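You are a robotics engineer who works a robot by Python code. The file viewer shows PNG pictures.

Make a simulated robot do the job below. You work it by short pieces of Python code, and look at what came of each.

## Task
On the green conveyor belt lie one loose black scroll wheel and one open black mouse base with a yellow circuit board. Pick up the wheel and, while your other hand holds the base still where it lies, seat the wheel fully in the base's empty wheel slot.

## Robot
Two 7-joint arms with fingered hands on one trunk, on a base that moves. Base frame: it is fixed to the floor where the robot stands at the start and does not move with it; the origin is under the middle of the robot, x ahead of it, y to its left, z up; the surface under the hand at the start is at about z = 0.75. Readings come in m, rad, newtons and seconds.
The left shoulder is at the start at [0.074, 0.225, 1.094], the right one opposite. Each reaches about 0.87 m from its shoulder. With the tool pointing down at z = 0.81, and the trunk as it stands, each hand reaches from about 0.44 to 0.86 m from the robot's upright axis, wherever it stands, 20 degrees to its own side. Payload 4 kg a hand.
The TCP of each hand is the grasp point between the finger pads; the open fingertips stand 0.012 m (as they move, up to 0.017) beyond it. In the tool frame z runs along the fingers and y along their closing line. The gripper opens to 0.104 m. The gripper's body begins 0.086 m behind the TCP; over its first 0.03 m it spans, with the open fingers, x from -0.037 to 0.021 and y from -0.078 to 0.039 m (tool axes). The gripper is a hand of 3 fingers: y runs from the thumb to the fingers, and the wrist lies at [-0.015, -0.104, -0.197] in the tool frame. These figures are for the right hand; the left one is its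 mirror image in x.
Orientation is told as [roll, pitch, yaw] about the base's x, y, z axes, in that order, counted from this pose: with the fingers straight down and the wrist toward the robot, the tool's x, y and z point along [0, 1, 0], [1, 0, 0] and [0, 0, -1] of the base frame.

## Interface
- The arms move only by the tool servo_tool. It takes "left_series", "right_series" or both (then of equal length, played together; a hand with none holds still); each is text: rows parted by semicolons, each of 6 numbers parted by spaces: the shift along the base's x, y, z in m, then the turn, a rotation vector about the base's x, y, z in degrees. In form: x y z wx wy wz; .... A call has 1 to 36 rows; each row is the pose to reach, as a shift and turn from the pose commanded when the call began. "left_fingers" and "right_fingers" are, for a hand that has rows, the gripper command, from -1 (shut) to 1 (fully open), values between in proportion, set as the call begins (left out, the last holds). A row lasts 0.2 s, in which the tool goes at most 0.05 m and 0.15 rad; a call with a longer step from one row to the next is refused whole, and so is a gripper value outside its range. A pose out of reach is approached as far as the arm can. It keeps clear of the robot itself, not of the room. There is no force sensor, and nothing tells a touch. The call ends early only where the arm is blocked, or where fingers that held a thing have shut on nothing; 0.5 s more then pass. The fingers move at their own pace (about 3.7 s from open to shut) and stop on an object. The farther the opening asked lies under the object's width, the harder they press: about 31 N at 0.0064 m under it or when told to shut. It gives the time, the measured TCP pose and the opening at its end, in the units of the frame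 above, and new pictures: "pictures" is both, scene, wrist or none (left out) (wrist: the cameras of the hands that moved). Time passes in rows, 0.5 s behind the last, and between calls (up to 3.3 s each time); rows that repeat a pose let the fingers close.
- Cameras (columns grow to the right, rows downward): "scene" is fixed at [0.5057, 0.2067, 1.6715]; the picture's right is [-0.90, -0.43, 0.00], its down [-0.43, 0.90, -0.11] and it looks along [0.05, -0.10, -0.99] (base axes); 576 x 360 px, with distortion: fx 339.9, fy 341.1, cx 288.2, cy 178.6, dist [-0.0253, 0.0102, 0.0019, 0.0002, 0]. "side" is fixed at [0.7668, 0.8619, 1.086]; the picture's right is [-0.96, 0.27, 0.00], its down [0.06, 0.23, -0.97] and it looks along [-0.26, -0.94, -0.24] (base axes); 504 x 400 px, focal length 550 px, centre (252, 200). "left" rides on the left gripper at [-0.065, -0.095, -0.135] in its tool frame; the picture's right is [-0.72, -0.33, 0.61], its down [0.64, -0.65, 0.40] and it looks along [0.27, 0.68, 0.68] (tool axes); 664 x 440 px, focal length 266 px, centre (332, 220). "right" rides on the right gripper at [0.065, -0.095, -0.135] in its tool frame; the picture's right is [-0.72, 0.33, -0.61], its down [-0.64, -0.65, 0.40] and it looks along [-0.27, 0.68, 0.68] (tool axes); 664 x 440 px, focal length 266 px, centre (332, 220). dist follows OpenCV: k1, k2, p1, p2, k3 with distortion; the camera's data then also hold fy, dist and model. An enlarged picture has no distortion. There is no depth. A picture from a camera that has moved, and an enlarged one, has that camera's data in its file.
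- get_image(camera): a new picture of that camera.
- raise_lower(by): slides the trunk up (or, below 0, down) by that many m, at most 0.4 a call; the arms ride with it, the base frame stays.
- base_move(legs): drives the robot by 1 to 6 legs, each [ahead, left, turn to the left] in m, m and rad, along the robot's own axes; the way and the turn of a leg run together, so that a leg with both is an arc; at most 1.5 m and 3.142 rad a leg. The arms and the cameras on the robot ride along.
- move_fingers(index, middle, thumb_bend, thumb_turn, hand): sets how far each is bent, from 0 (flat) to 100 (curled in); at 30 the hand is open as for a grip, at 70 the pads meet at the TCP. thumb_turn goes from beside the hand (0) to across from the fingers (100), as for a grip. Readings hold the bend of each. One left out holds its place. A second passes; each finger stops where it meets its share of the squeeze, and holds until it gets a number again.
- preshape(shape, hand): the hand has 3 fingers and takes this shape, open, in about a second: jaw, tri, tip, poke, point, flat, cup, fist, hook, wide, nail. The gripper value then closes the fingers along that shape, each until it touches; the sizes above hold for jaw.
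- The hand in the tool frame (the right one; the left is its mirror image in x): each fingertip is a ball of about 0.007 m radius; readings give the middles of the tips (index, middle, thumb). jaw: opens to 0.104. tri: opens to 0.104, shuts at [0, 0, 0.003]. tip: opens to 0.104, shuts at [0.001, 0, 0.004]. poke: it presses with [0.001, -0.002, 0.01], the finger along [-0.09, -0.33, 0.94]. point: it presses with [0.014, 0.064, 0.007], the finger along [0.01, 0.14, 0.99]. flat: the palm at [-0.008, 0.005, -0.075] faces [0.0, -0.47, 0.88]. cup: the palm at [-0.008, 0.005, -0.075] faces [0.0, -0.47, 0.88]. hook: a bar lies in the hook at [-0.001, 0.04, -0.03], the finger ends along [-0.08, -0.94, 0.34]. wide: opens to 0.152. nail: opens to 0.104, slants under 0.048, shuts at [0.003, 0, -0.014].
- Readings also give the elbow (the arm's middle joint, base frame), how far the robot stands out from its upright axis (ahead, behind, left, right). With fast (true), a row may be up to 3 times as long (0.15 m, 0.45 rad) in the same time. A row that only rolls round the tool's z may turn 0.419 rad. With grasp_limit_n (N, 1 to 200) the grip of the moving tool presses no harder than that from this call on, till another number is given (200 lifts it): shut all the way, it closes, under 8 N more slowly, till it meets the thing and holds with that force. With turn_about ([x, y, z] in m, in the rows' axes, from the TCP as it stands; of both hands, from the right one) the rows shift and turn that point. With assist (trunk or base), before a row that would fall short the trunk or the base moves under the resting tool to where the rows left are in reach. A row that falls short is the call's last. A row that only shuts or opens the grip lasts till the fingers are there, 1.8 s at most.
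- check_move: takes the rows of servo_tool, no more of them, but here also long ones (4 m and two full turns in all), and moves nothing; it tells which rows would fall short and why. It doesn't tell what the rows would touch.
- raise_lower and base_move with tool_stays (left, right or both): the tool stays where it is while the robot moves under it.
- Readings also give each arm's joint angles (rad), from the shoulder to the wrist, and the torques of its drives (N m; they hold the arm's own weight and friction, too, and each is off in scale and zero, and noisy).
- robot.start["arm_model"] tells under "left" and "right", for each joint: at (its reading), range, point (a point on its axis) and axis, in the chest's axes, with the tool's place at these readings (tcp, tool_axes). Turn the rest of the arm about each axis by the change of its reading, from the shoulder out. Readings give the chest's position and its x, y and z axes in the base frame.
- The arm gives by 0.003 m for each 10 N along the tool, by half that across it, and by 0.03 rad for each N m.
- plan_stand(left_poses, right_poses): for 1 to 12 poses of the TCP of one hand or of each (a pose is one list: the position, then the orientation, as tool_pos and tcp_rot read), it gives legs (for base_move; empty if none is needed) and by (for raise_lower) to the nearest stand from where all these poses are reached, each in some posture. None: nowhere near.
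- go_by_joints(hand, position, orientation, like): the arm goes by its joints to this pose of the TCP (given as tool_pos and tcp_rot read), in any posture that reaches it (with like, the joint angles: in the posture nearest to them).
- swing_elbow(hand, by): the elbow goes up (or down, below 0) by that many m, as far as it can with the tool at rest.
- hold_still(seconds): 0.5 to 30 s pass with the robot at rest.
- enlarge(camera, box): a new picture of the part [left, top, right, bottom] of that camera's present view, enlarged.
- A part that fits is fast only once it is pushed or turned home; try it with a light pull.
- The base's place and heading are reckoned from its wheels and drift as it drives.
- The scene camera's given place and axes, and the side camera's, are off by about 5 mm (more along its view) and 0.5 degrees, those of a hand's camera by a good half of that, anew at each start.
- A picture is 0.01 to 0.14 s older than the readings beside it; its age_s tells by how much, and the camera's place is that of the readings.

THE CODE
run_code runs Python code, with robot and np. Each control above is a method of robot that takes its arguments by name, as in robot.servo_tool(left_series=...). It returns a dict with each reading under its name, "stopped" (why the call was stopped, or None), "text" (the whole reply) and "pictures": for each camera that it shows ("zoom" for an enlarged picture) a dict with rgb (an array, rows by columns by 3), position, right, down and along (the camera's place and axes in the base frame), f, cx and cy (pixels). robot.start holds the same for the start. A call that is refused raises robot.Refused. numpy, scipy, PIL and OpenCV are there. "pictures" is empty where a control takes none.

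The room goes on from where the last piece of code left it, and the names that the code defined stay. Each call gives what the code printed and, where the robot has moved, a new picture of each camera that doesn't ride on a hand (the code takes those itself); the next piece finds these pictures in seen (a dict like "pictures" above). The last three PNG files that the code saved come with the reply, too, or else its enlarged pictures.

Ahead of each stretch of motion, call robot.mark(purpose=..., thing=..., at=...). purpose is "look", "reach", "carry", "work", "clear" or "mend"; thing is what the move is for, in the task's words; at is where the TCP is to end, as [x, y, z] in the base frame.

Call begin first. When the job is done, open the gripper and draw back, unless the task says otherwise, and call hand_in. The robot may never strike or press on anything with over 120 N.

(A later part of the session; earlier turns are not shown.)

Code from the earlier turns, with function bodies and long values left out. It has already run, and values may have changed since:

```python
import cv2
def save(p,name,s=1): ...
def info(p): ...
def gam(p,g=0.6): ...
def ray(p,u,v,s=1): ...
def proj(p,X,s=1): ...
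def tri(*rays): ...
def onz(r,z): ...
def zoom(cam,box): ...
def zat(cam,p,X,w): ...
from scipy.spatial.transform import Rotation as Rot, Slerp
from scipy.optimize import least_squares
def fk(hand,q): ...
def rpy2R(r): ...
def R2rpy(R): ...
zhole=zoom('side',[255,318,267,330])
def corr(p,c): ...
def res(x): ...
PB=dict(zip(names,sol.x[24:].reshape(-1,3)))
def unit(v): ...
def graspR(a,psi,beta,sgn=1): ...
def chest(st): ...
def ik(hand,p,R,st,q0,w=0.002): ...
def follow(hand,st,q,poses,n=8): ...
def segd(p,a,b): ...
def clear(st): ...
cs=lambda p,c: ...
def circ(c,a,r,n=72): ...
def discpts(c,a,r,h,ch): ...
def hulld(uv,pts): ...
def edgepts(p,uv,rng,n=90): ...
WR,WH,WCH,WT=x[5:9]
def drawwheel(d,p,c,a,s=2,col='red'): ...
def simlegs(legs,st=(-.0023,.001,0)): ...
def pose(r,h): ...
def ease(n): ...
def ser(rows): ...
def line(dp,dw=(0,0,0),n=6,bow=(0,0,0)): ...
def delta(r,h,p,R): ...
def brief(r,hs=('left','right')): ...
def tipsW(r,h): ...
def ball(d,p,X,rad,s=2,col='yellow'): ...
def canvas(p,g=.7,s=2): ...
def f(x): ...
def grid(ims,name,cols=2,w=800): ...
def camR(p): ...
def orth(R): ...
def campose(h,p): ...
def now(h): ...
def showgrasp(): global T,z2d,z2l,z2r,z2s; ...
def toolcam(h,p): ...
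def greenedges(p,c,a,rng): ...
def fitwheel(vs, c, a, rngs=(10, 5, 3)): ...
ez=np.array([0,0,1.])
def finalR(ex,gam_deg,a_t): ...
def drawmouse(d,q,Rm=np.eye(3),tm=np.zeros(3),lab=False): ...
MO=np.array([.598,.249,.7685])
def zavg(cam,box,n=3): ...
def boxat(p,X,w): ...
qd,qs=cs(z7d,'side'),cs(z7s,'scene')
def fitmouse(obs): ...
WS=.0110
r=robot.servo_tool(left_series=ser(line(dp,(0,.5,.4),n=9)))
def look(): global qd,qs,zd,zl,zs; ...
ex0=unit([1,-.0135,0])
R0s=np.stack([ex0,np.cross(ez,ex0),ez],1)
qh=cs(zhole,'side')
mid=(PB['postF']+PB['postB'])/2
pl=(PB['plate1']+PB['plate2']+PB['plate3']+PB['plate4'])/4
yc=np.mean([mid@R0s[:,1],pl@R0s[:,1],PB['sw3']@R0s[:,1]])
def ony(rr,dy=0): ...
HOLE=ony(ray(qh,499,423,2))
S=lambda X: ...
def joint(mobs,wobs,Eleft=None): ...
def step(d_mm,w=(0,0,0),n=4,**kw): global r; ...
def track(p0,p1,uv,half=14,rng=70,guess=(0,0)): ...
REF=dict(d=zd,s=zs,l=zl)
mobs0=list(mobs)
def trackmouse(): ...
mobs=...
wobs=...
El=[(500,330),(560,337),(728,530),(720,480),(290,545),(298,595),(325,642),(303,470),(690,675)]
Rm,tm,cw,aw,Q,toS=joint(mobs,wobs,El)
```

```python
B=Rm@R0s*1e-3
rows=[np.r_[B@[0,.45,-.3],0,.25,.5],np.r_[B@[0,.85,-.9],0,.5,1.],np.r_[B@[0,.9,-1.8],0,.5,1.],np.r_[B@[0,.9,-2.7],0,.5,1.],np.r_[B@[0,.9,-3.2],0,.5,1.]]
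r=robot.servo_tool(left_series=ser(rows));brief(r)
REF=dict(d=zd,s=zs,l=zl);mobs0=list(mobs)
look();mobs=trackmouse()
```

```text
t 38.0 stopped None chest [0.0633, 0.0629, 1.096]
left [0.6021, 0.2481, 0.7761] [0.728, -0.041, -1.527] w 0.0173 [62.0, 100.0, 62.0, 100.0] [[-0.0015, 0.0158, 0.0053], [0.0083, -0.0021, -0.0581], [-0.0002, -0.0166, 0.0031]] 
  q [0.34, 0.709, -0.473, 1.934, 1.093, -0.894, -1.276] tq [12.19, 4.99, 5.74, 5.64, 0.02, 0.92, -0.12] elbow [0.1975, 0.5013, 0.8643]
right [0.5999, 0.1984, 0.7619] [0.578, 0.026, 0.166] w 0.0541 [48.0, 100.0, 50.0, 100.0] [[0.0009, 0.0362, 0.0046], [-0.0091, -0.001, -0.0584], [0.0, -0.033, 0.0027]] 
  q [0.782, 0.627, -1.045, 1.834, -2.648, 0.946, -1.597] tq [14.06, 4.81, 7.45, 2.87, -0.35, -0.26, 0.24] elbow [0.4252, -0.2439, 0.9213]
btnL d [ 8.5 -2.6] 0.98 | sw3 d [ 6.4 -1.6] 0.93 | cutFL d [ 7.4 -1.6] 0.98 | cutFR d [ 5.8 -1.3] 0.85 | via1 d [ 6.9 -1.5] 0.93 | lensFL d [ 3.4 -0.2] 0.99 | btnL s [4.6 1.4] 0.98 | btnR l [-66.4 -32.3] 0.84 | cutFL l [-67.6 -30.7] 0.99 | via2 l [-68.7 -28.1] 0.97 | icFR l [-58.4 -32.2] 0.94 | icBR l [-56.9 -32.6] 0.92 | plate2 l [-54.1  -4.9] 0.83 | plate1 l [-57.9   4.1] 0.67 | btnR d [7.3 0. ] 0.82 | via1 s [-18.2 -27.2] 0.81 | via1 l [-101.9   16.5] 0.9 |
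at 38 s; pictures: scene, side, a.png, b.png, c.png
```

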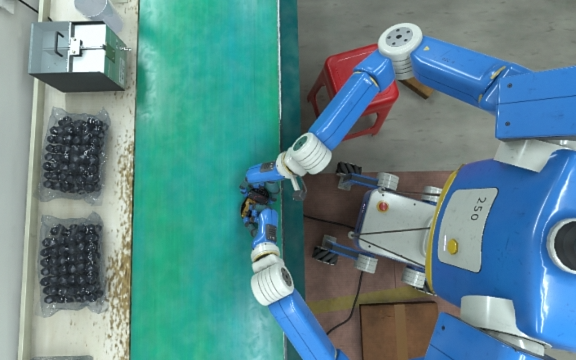

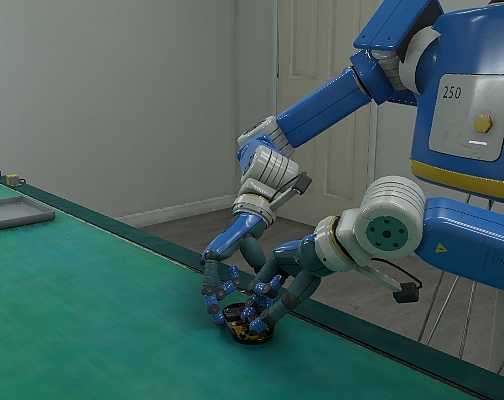

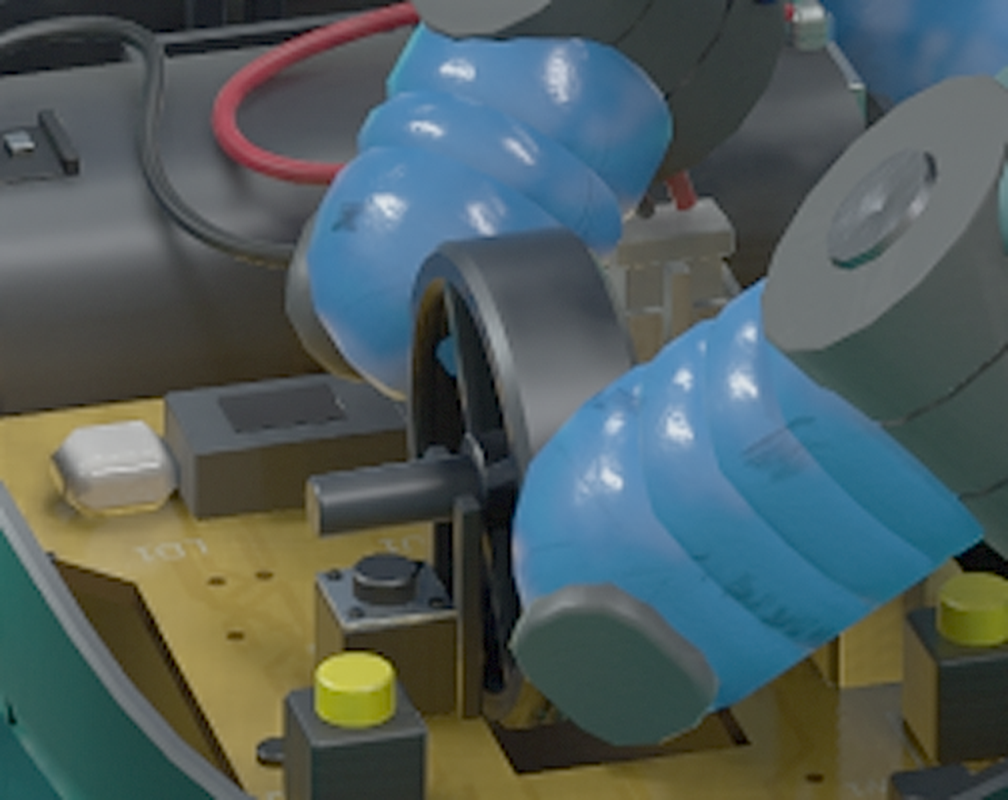

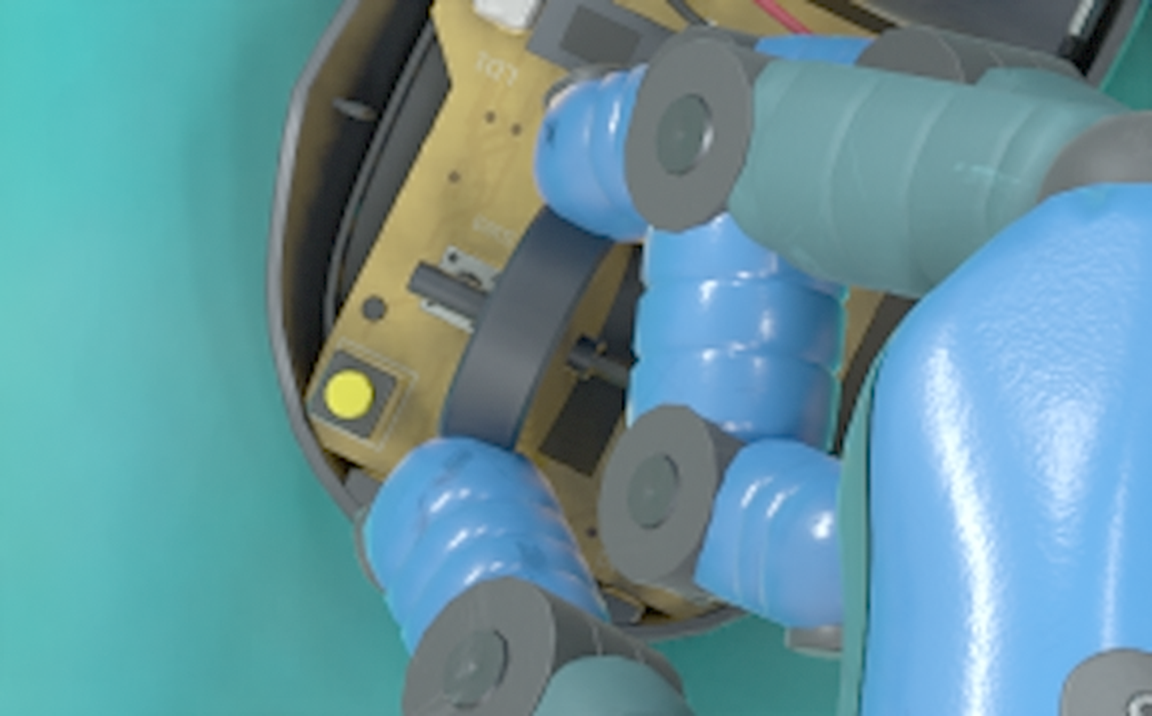

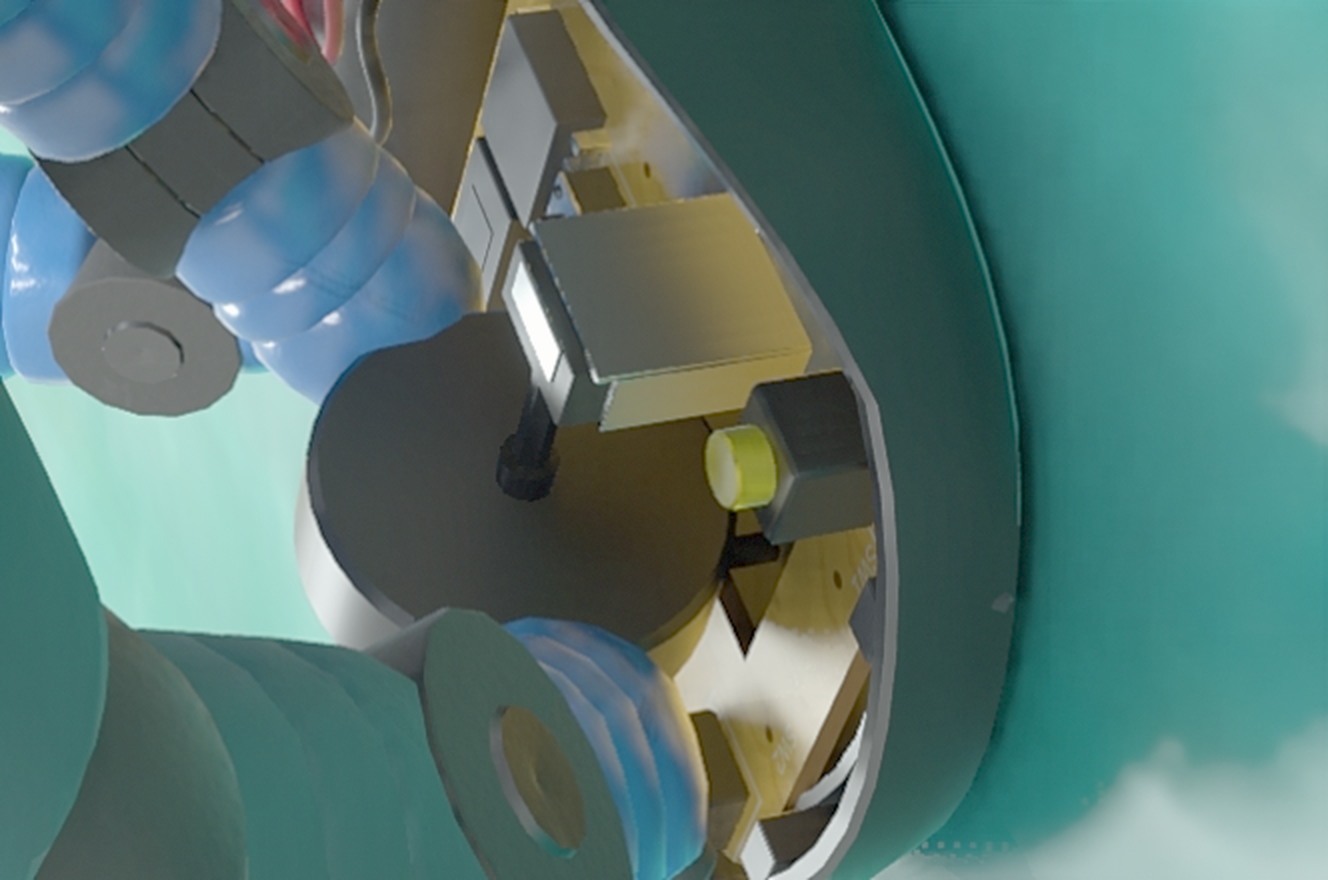

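```python
mobs=[m for m in mobs if (m[0],m[1]) not in(('btnR','d'),('via1','s'),('via1','l'))]+[('btnR','d',(976,591)),('via1','s',(592,533)),('via1','l',(838,579)),('btnR','l',(722,468)),('via3','l',(647,170)),('plate2','l',(561,354)),('plate1','l',(551,383)),('plate3','l',(522,261)),('plate4','l',(511,291))]
wobs=[(-WS,'d',(314,506)),(None,'d',(450,488)),(-WS,'s',(415,277)),(None,'s',(482,308)),(None,'s',(627,378)),(None,'l',(540,420)),(WH,'l',(527,474))]
El=[(480,312),(728,530),(294,535),(304,590),(332,635),(306,460),(690,660),(712,605)]
Rm,tm,cw,aw,Q,toS=joint(mobs,wobs,El)
```

```text
mouse [0.0888 0.6163 0.0198] [-0.3545  0.0467  0.9267] cam [-4.4943  0.1238  1.4626] [-0.4108 -0.0127  0.0267] res 0.7262586798489885
centre [14.2916  0.2661  2.584 ] tip [0.9477 0.1577 2.7305] stub [25.2906  0.3554  2.4632] axis [-0.9999 -0.0081  0.011 ]
at 38 s; pictures: a.png, b.png, c.png
```

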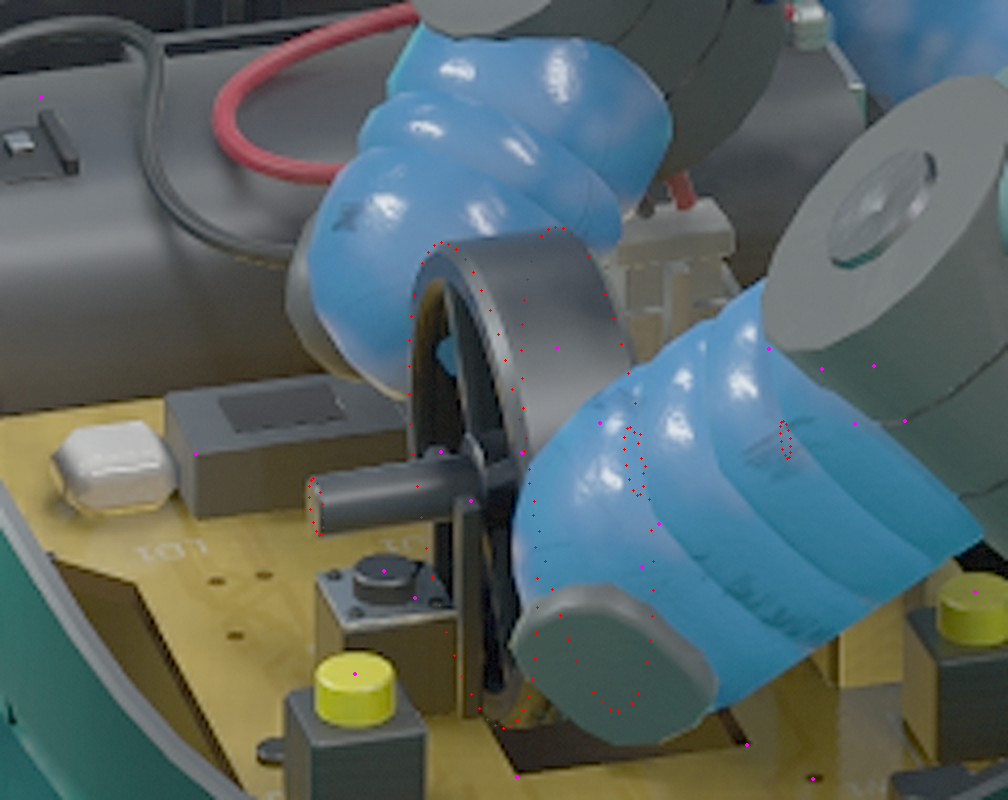

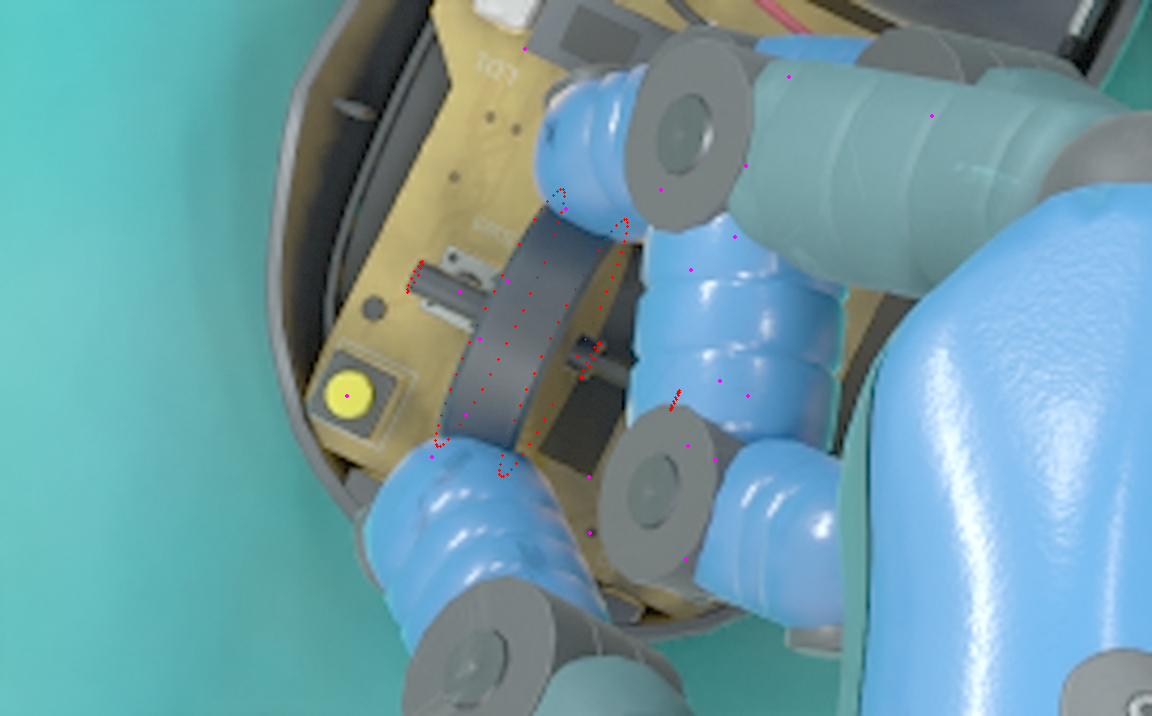

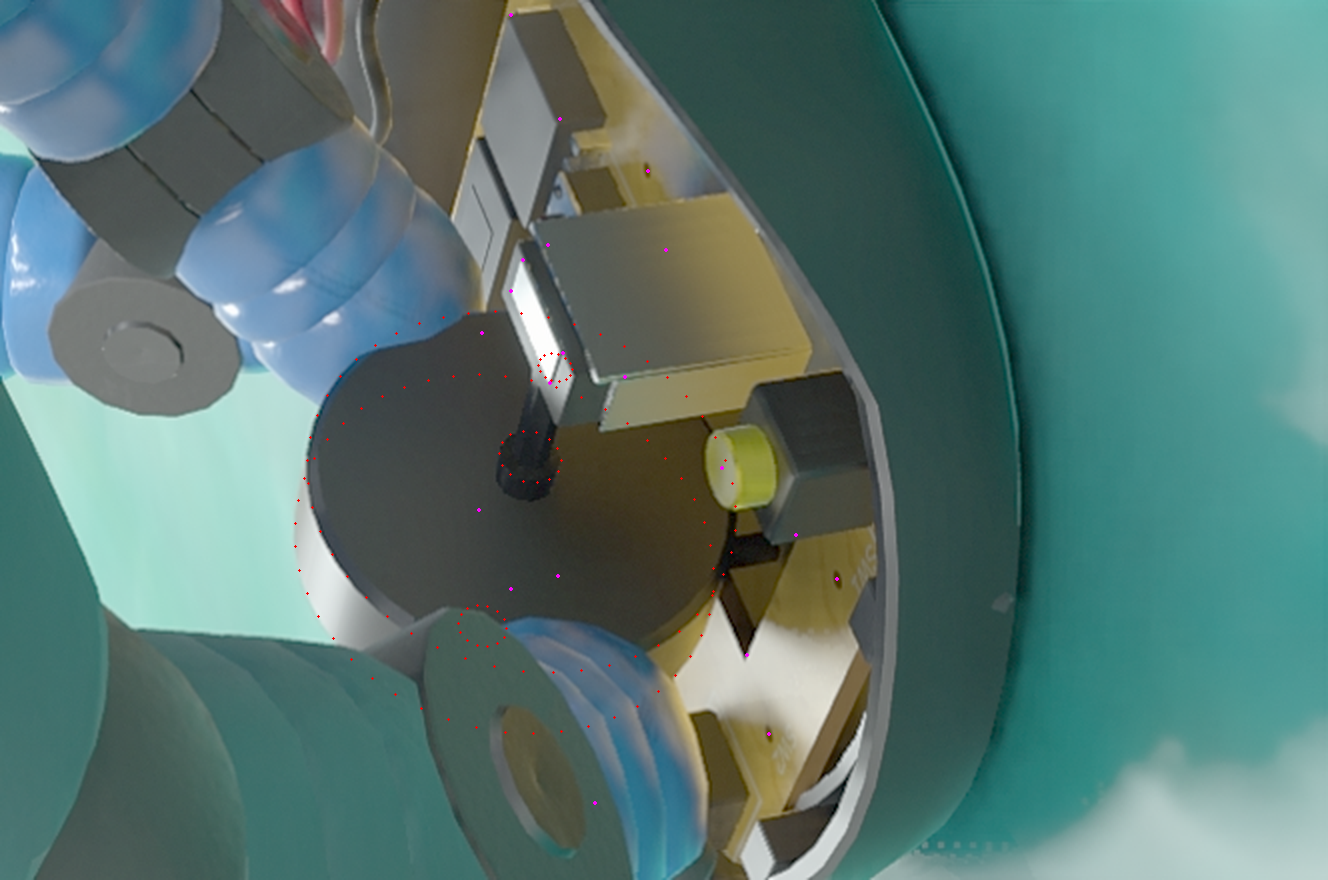

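```python
REF=dict(d=zd,s=zs,l=zl);mobs0=list(mobs)
step([-.55,-.2,-2.55],n=4)
look();mobs=trackmouse()
```

```text
t 38.8 stopped None chest [0.0633, 0.0629, 1.096]
left [0.5995, 0.2489, 0.7737] [0.728, -0.041, -1.527] w 0.0173 [62.0, 100.0, 62.0, 100.0] [[-0.0015, 0.0158, 0.0053], [0.0083, -0.0021, -0.0581], [-0.0002, -0.0166, 0.0031]] 
  q [0.335, 0.707, -0.475, 1.936, 1.089, -0.89, -1.276] tq [11.55, 4.84, 5.34, 5.67, 0.01, 0.91, -0.16] elbow [0.193, 0.501, 0.8658]
right [0.5999, 0.1984, 0.7619] [0.578, 0.026, 0.166] w 0.0541 [48.0, 100.0, 50.0, 100.0] [[0.0009, 0.0362, 0.0046], [-0.0091, -0.001, -0.0584], [0.0, -0.033, 0.0027]] 
  q [0.782, 0.627, -1.045, 1.834, -2.648, 0.946, -1.597] tq [14.12, 4.65, 7.68, 2.77, -0.42, -0.27, 0.23] elbow [0.4252, -0.2439, 0.9213]
btnL d [ 7.5 -1.7] 0.98 | sw3 d [8.  0.1] 0.7 | cutFL d [ 6.  -2.3] 0.99 | via1 d [ 5.  -2.4] 0.94 | lensFL d [ 3.1 -0.2] 0.98 | btnL s [4.  1.5] 0.99 | cutFL l [-26.9  21.5] 0.98 | via2 l [-26.8  23.5] 0.99 | icFR l [-26.7  20.1] 0.98 | icBR l [-24.1  21. ] 0.94 | btnR d [36.6  2.5] 0.7 | via1 s [17.7 -1.2] 0.88 | via1 l [-29.2  21.4] 0.95 | btnR l [-31.6  22.1] 0.96 | via3 l [-26.3  20.5] 0.96 | plate2 l [-30.   21.6] 1.0 | plate1 l [-30.   21.7] 0.94 | plate3 l [-29.5  21. ] 0.92 | plate4 l [-30.   19.8] 0.94 |
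at 39 s; pictures: scene, side, a.png, b.png, c.png
```

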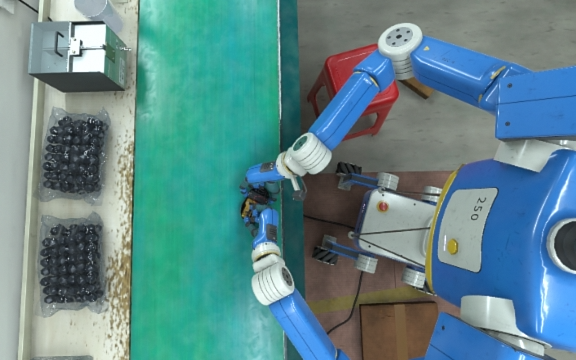

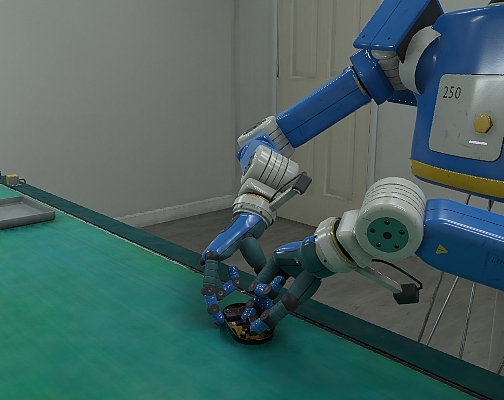

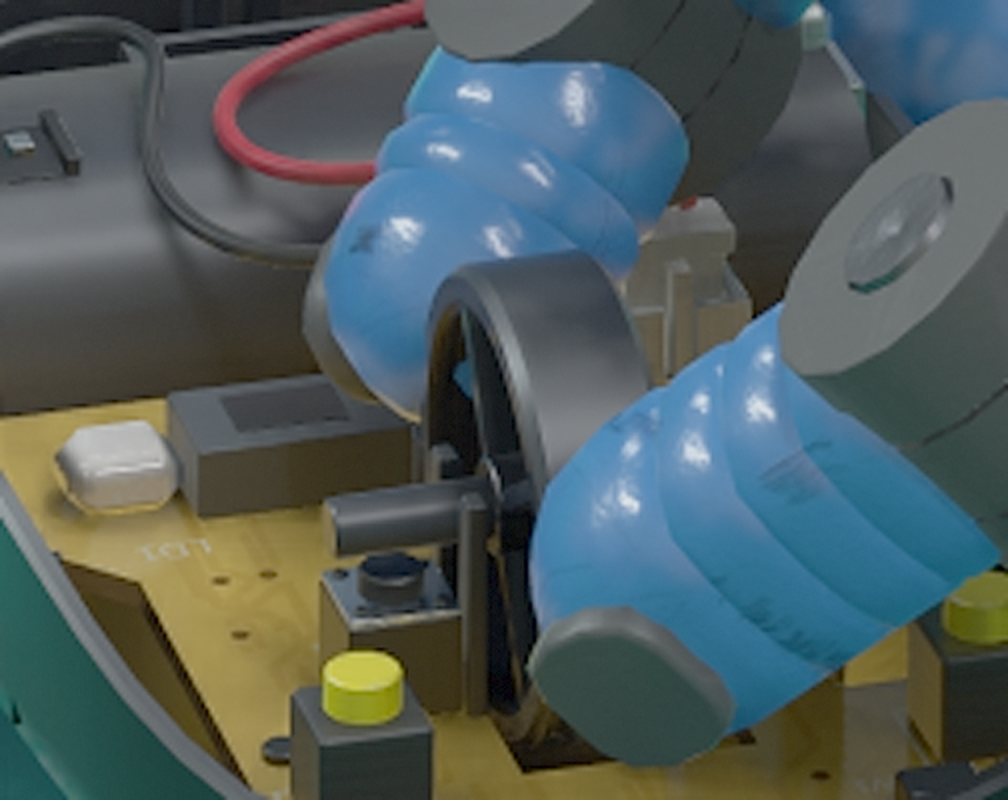

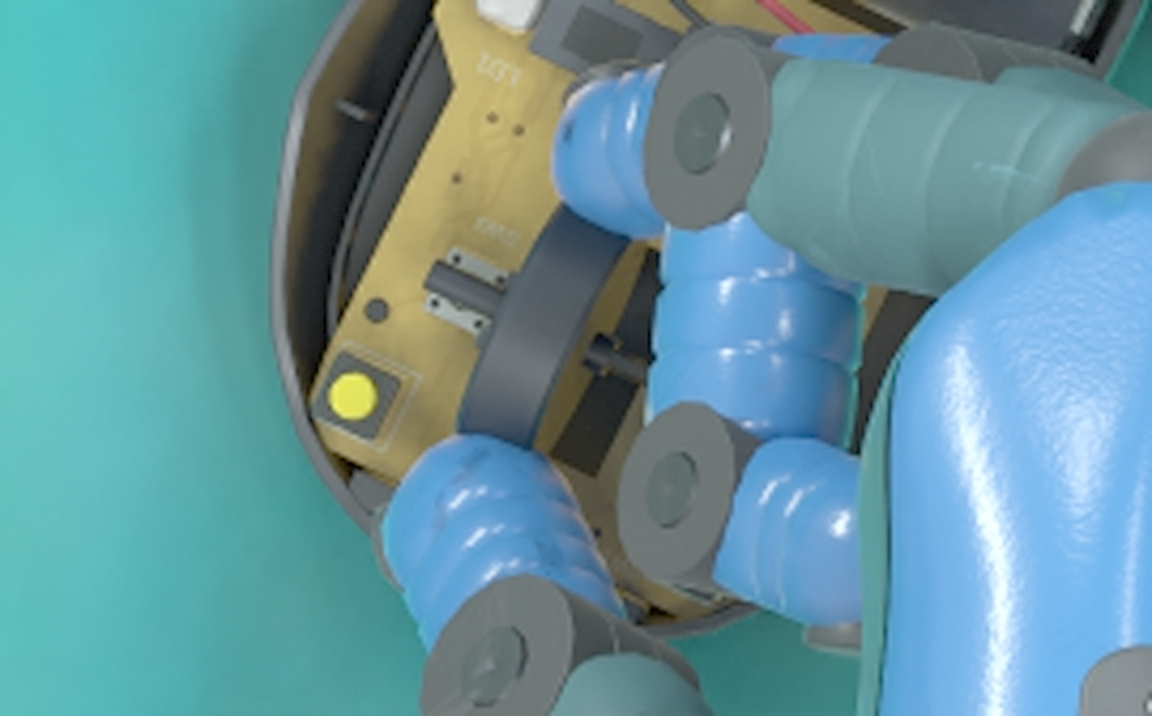

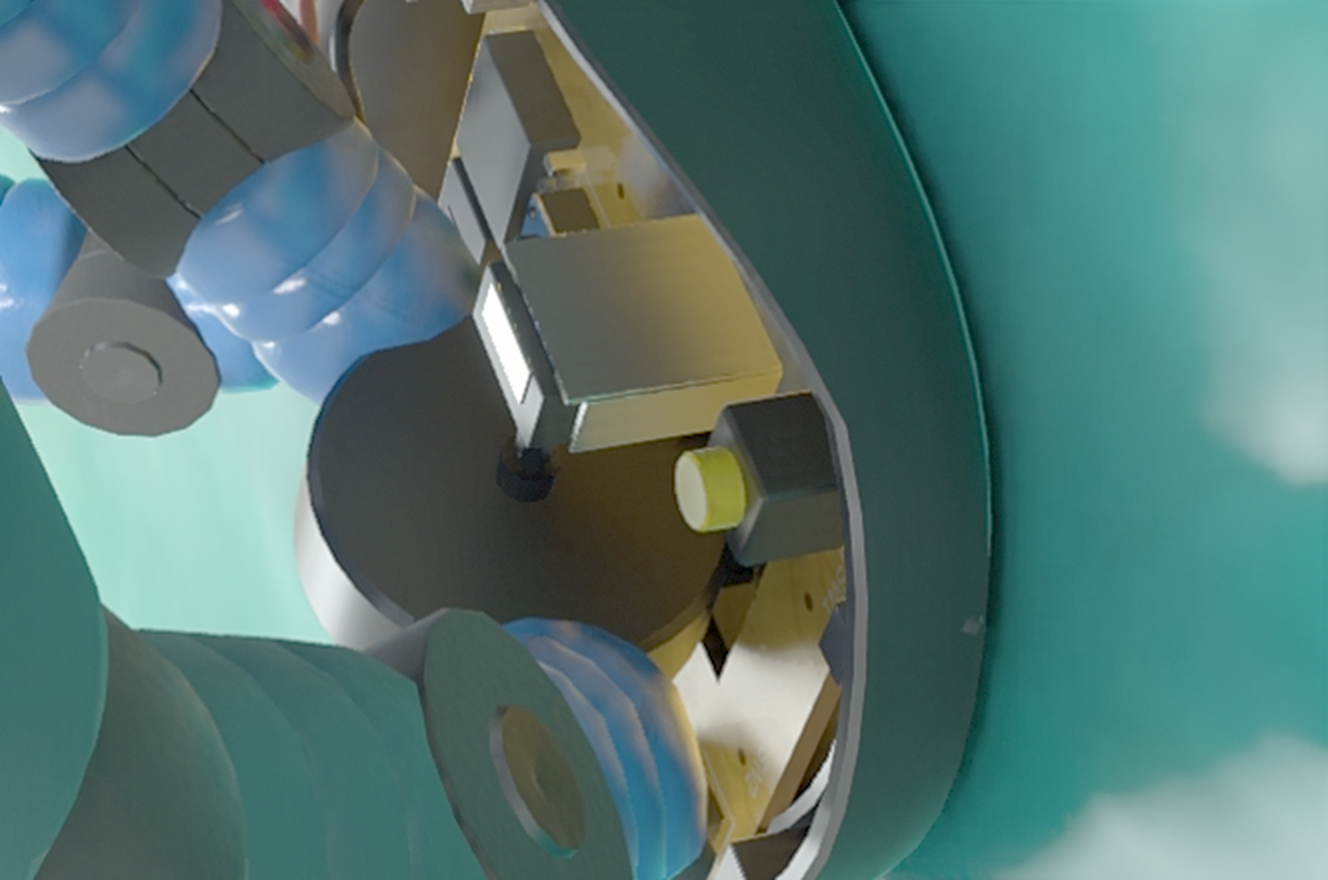

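```python
mobs=[m for m in mobs if (m[0],m[1]) not in(('btnR','d'),('via1','s'))]
wobs=[(-WS,'d',(331,528)),(None,'d',(450,512)),(-WS,'s',(433,275)),(None,'s',(498,305)),(None,'s',(644,375)),(WH,'l',(526,475))]
El=[(294,535),(304,590),(332,635),(306,460),(690,660),(712,605)]
Rm,tm,cw,aw,Q,toS=joint(mobs,wobs,El)
import os
for n in 'abc':os.remove(n+'.png')
```

```text
mouse [-0.1751  0.4936  0.0114] [-0.2032  0.0003  1.1767] cam [-3.4472  0.6669  2.9642] [-0.2871 -0.1093  0.0318] res 0.5852307630951256
centre [13.5047 -0.3346  0.8645] tip [ 0.16   -0.3885  0.9566] stub [24.5044 -0.2902  0.7887] axis [-1.     -0.004   0.0069]
at 39 s; pictures: none, as the robot has not moved
```

```python
REF=dict(d=zd,s=zs,l=zl);mobs0=list(mobs)
step([.1,.3,-.9],n=3)
look();mobs=trackmouse()
```

```text
t 39.7 stopped None chest [0.0633, 0.0629, 1.096]
left [0.5996, 0.2492, 0.7724] [0.73, -0.038, -1.527] w 0.0173 [62.0, 100.0, 62.0, 100.0] [[-0.0015, 0.0158, 0.0053], [0.0083, -0.0021, -0.0581], [-0.0002, -0.0166, 0.0031]] 
  q [0.332, 0.709, -0.475, 1.936, 1.091, -0.888, -1.279] tq [11.36, 5.04, 5.37, 5.73, -0.01, 0.91, -0.11] elbow [0.196, 0.5017, 0.8663]
right [0.5999, 0.1984, 0.7619] [0.578, 0.026, 0.166] w 0.0541 [48.0, 100.0, 50.0, 100.0] [[0.0009, 0.0362, 0.0046], [-0.0091, -0.001, -0.0584], [0.0, -0.033, 0.0027]] 
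  q [0.784, 0.627, -1.045, 1.834, -2.646, 0.946, -1.597] tq [14.65, 4.55, 7.39, 2.66, -0.44, -0.17, 0.2] elbow [0.4252, -0.2439, 0.9213]
btnL d [-0.6  0.3] 0.99 | cutFL d [-0.6  0.5] 0.98 | via1 d [-0.9  0.7] 0.94 | lensFL d [0.  0.1] 1.0 | btnL s [-0.2 -0.1] 1.0 | cutFL l [-23.3   3.3] 0.85 | via2 l [-22.6   2.8] 0.87 | icFR l [-21.6   4.4] 0.99 | icBR l [-20.1   4.9] 0.96 | via1 l [-26.    3.8] 0.95 | btnR l [-26.6   4.8] 0.98 | via3 l [-22.4   5.1] 0.96 | plate2 l [-25.3   4.2] 0.99 | plate1 l [-25.    3.9] 0.97 | plate3 l [-24.6   6.6] 0.96 | plate4 l [-24.3   6.4] 0.98 |
at 40 s; pictures: scene, side, a.png, b.png, c.png
```

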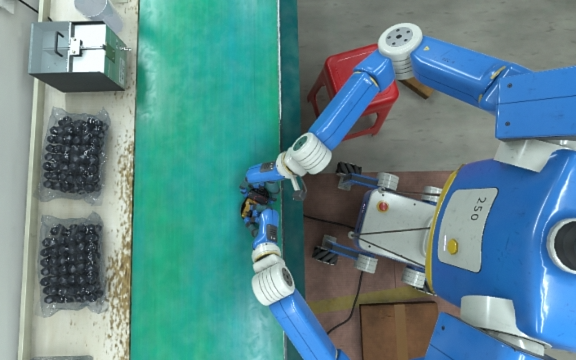

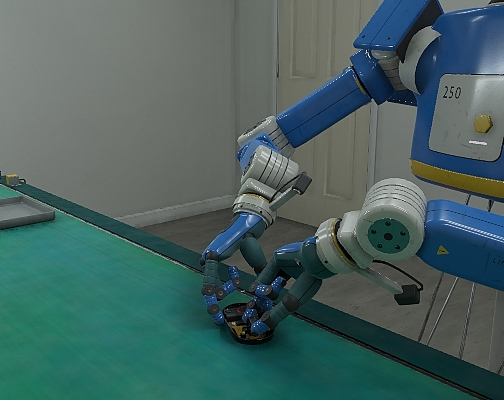

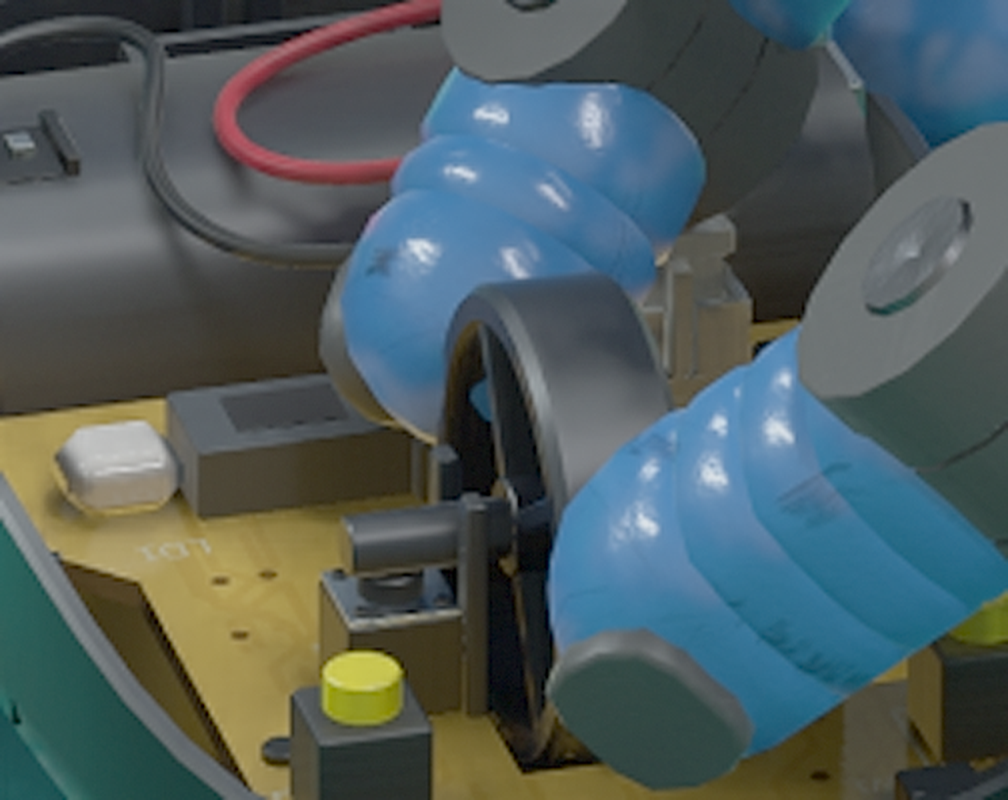

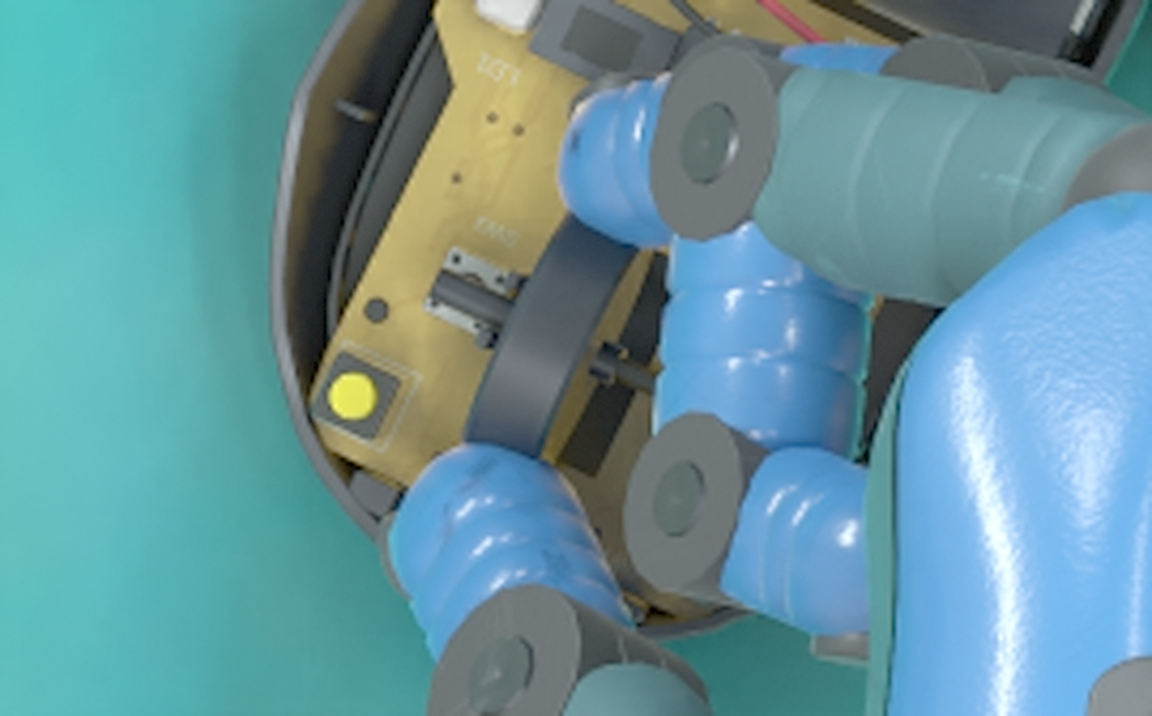

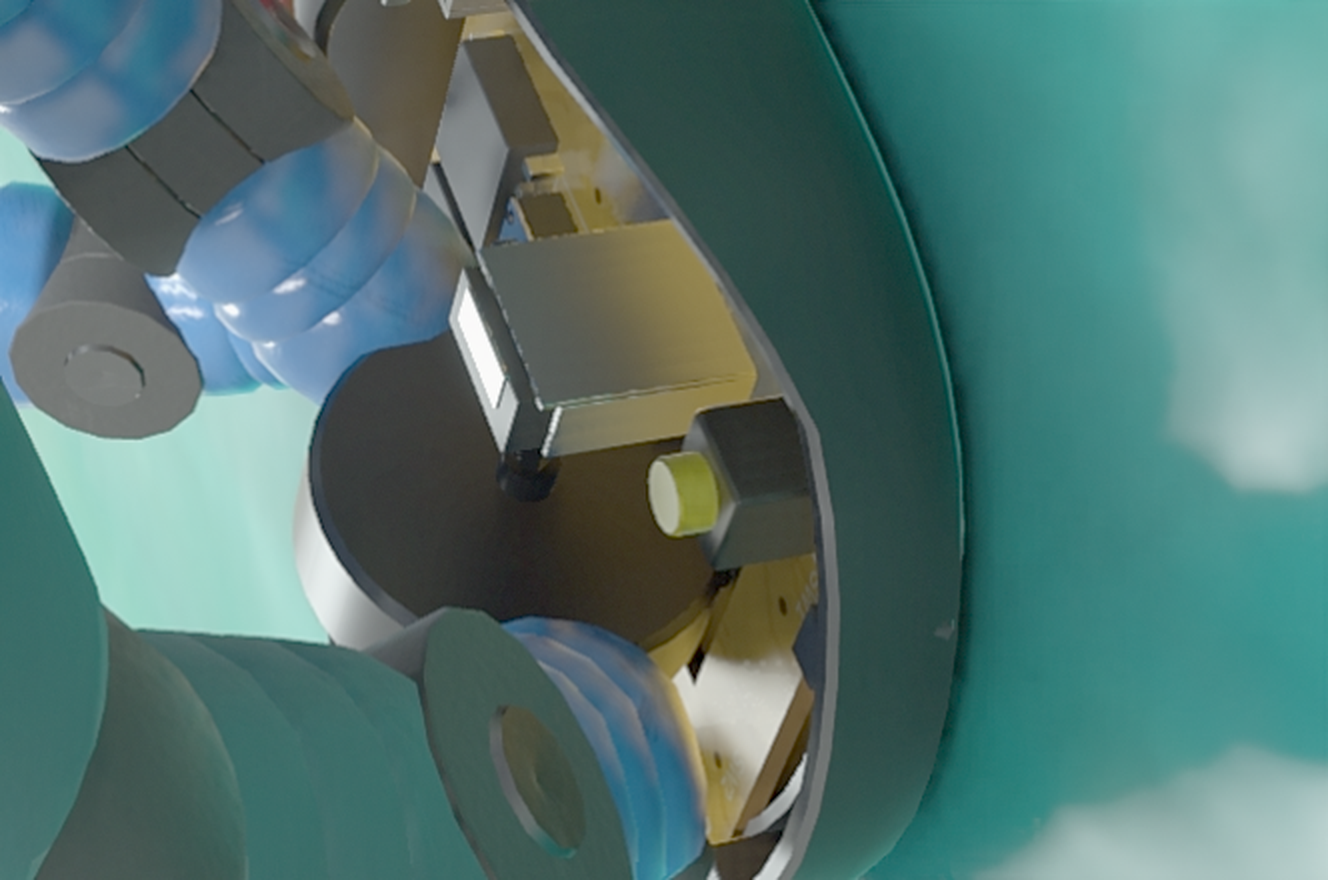

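```python
def rmimgs():
    for n in 'abc':
        if os.path.exists(n+'.png'):os.remove(n+'.png')
wobs=[(-WS,'d',(347,548)),(None,'d',(450,534)),(-WS,'s',(440,285)),(None,'s',(505,315)),(None,'s',(651,385)),(WH,'l',(526,475))]
Rm,tm,cw,aw,Q,toS=joint(mobs,wobs,El);rmimgs()
```

```text
mouse [-0.1421  0.5253  0.0166] [-0.2185  0.0301  1.123 ] cam [-3.3037 -0.4262  1.6824] [-0.3137 -0.2301 -0.1019] res 0.7223594414086963
centre [12.6956  0.1833 -0.0994] tip [-0.6494  0.1201 -0.0848] stub [23.6955  0.2354 -0.1115] axis [-1.     -0.0047  0.0011]
at 40 s; pictures: none, as the robot has not moved
```

```python
REF=dict(d=zd,s=zs,l=zl);mobs0=list(mobs)
robot.mark(purpose='work',thing='scroll wheel',at=list(pose(r,'left')[0]+[-.003,0,0]))
step([-2.2,-.1,.1],n=6)
look();mobs=trackmouse()
```

```text
t 41.1 stopped None chest [0.0632, 0.0627, 1.096]
left [0.5988, 0.2491, 0.7725] [0.731, -0.042, -1.526] w 0.0167 [62.0, 100.0, 63.0, 100.0] [[0.0005, 0.0163, 0.0051], [0.0083, -0.0021, -0.0581], [-0.001, -0.0176, 0.0028]] 
  q [0.33, 0.71, -0.475, 1.937, 1.091, -0.887, -1.281] tq [10.76, 6.82, 5.32, 5.1, 0.01, 0.41, -0.06] elbow [0.1934, 0.5021, 0.8673]
right [0.5998, 0.1984, 0.7619] [0.578, 0.026, 0.166] w 0.0541 [48.0, 100.0, 50.0, 100.0] [[0.0009, 0.0362, 0.0046], [-0.0091, -0.001, -0.0584], [0.0, -0.033, 0.0027]] 
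  q [0.784, 0.627, -1.045, 1.833, -2.648, 0.946, -1.597] tq [13.26, 4.56, 7.74, 3.07, -0.4, -0.21, 0.3] elbow [0.4252, -0.2439, 0.9213]
btnL d [5.1 1.3] 0.98 | cutFL d [5.3 1.8] 0.98 | via1 d [6.9 2.1] 0.84 | lensFL d [3.4 1.4] 0.98 | btnL s [1.5 2.5] 0.98 | via2 l [-136.2  -25.6] 0.73 | icFR l [-4.2  7.6] 0.99 | icBR l [-3.7  7.7] 0.98 | via1 l [-4.7  6.9] 0.93 | btnR l [-5.4  6.8] 0.98 | via3 l [-3.8  7. ] 0.97 | plate2 l [-5.3  6.7] 0.98 | plate1 l [-4.8  7.7] 0.98 | plate3 l [-4.4  7.7] 0.98 | plate4 l [-4.5  8.7] 0.99 |
at 41 s; pictures: scene, side, a.png, b.png, c.png
```

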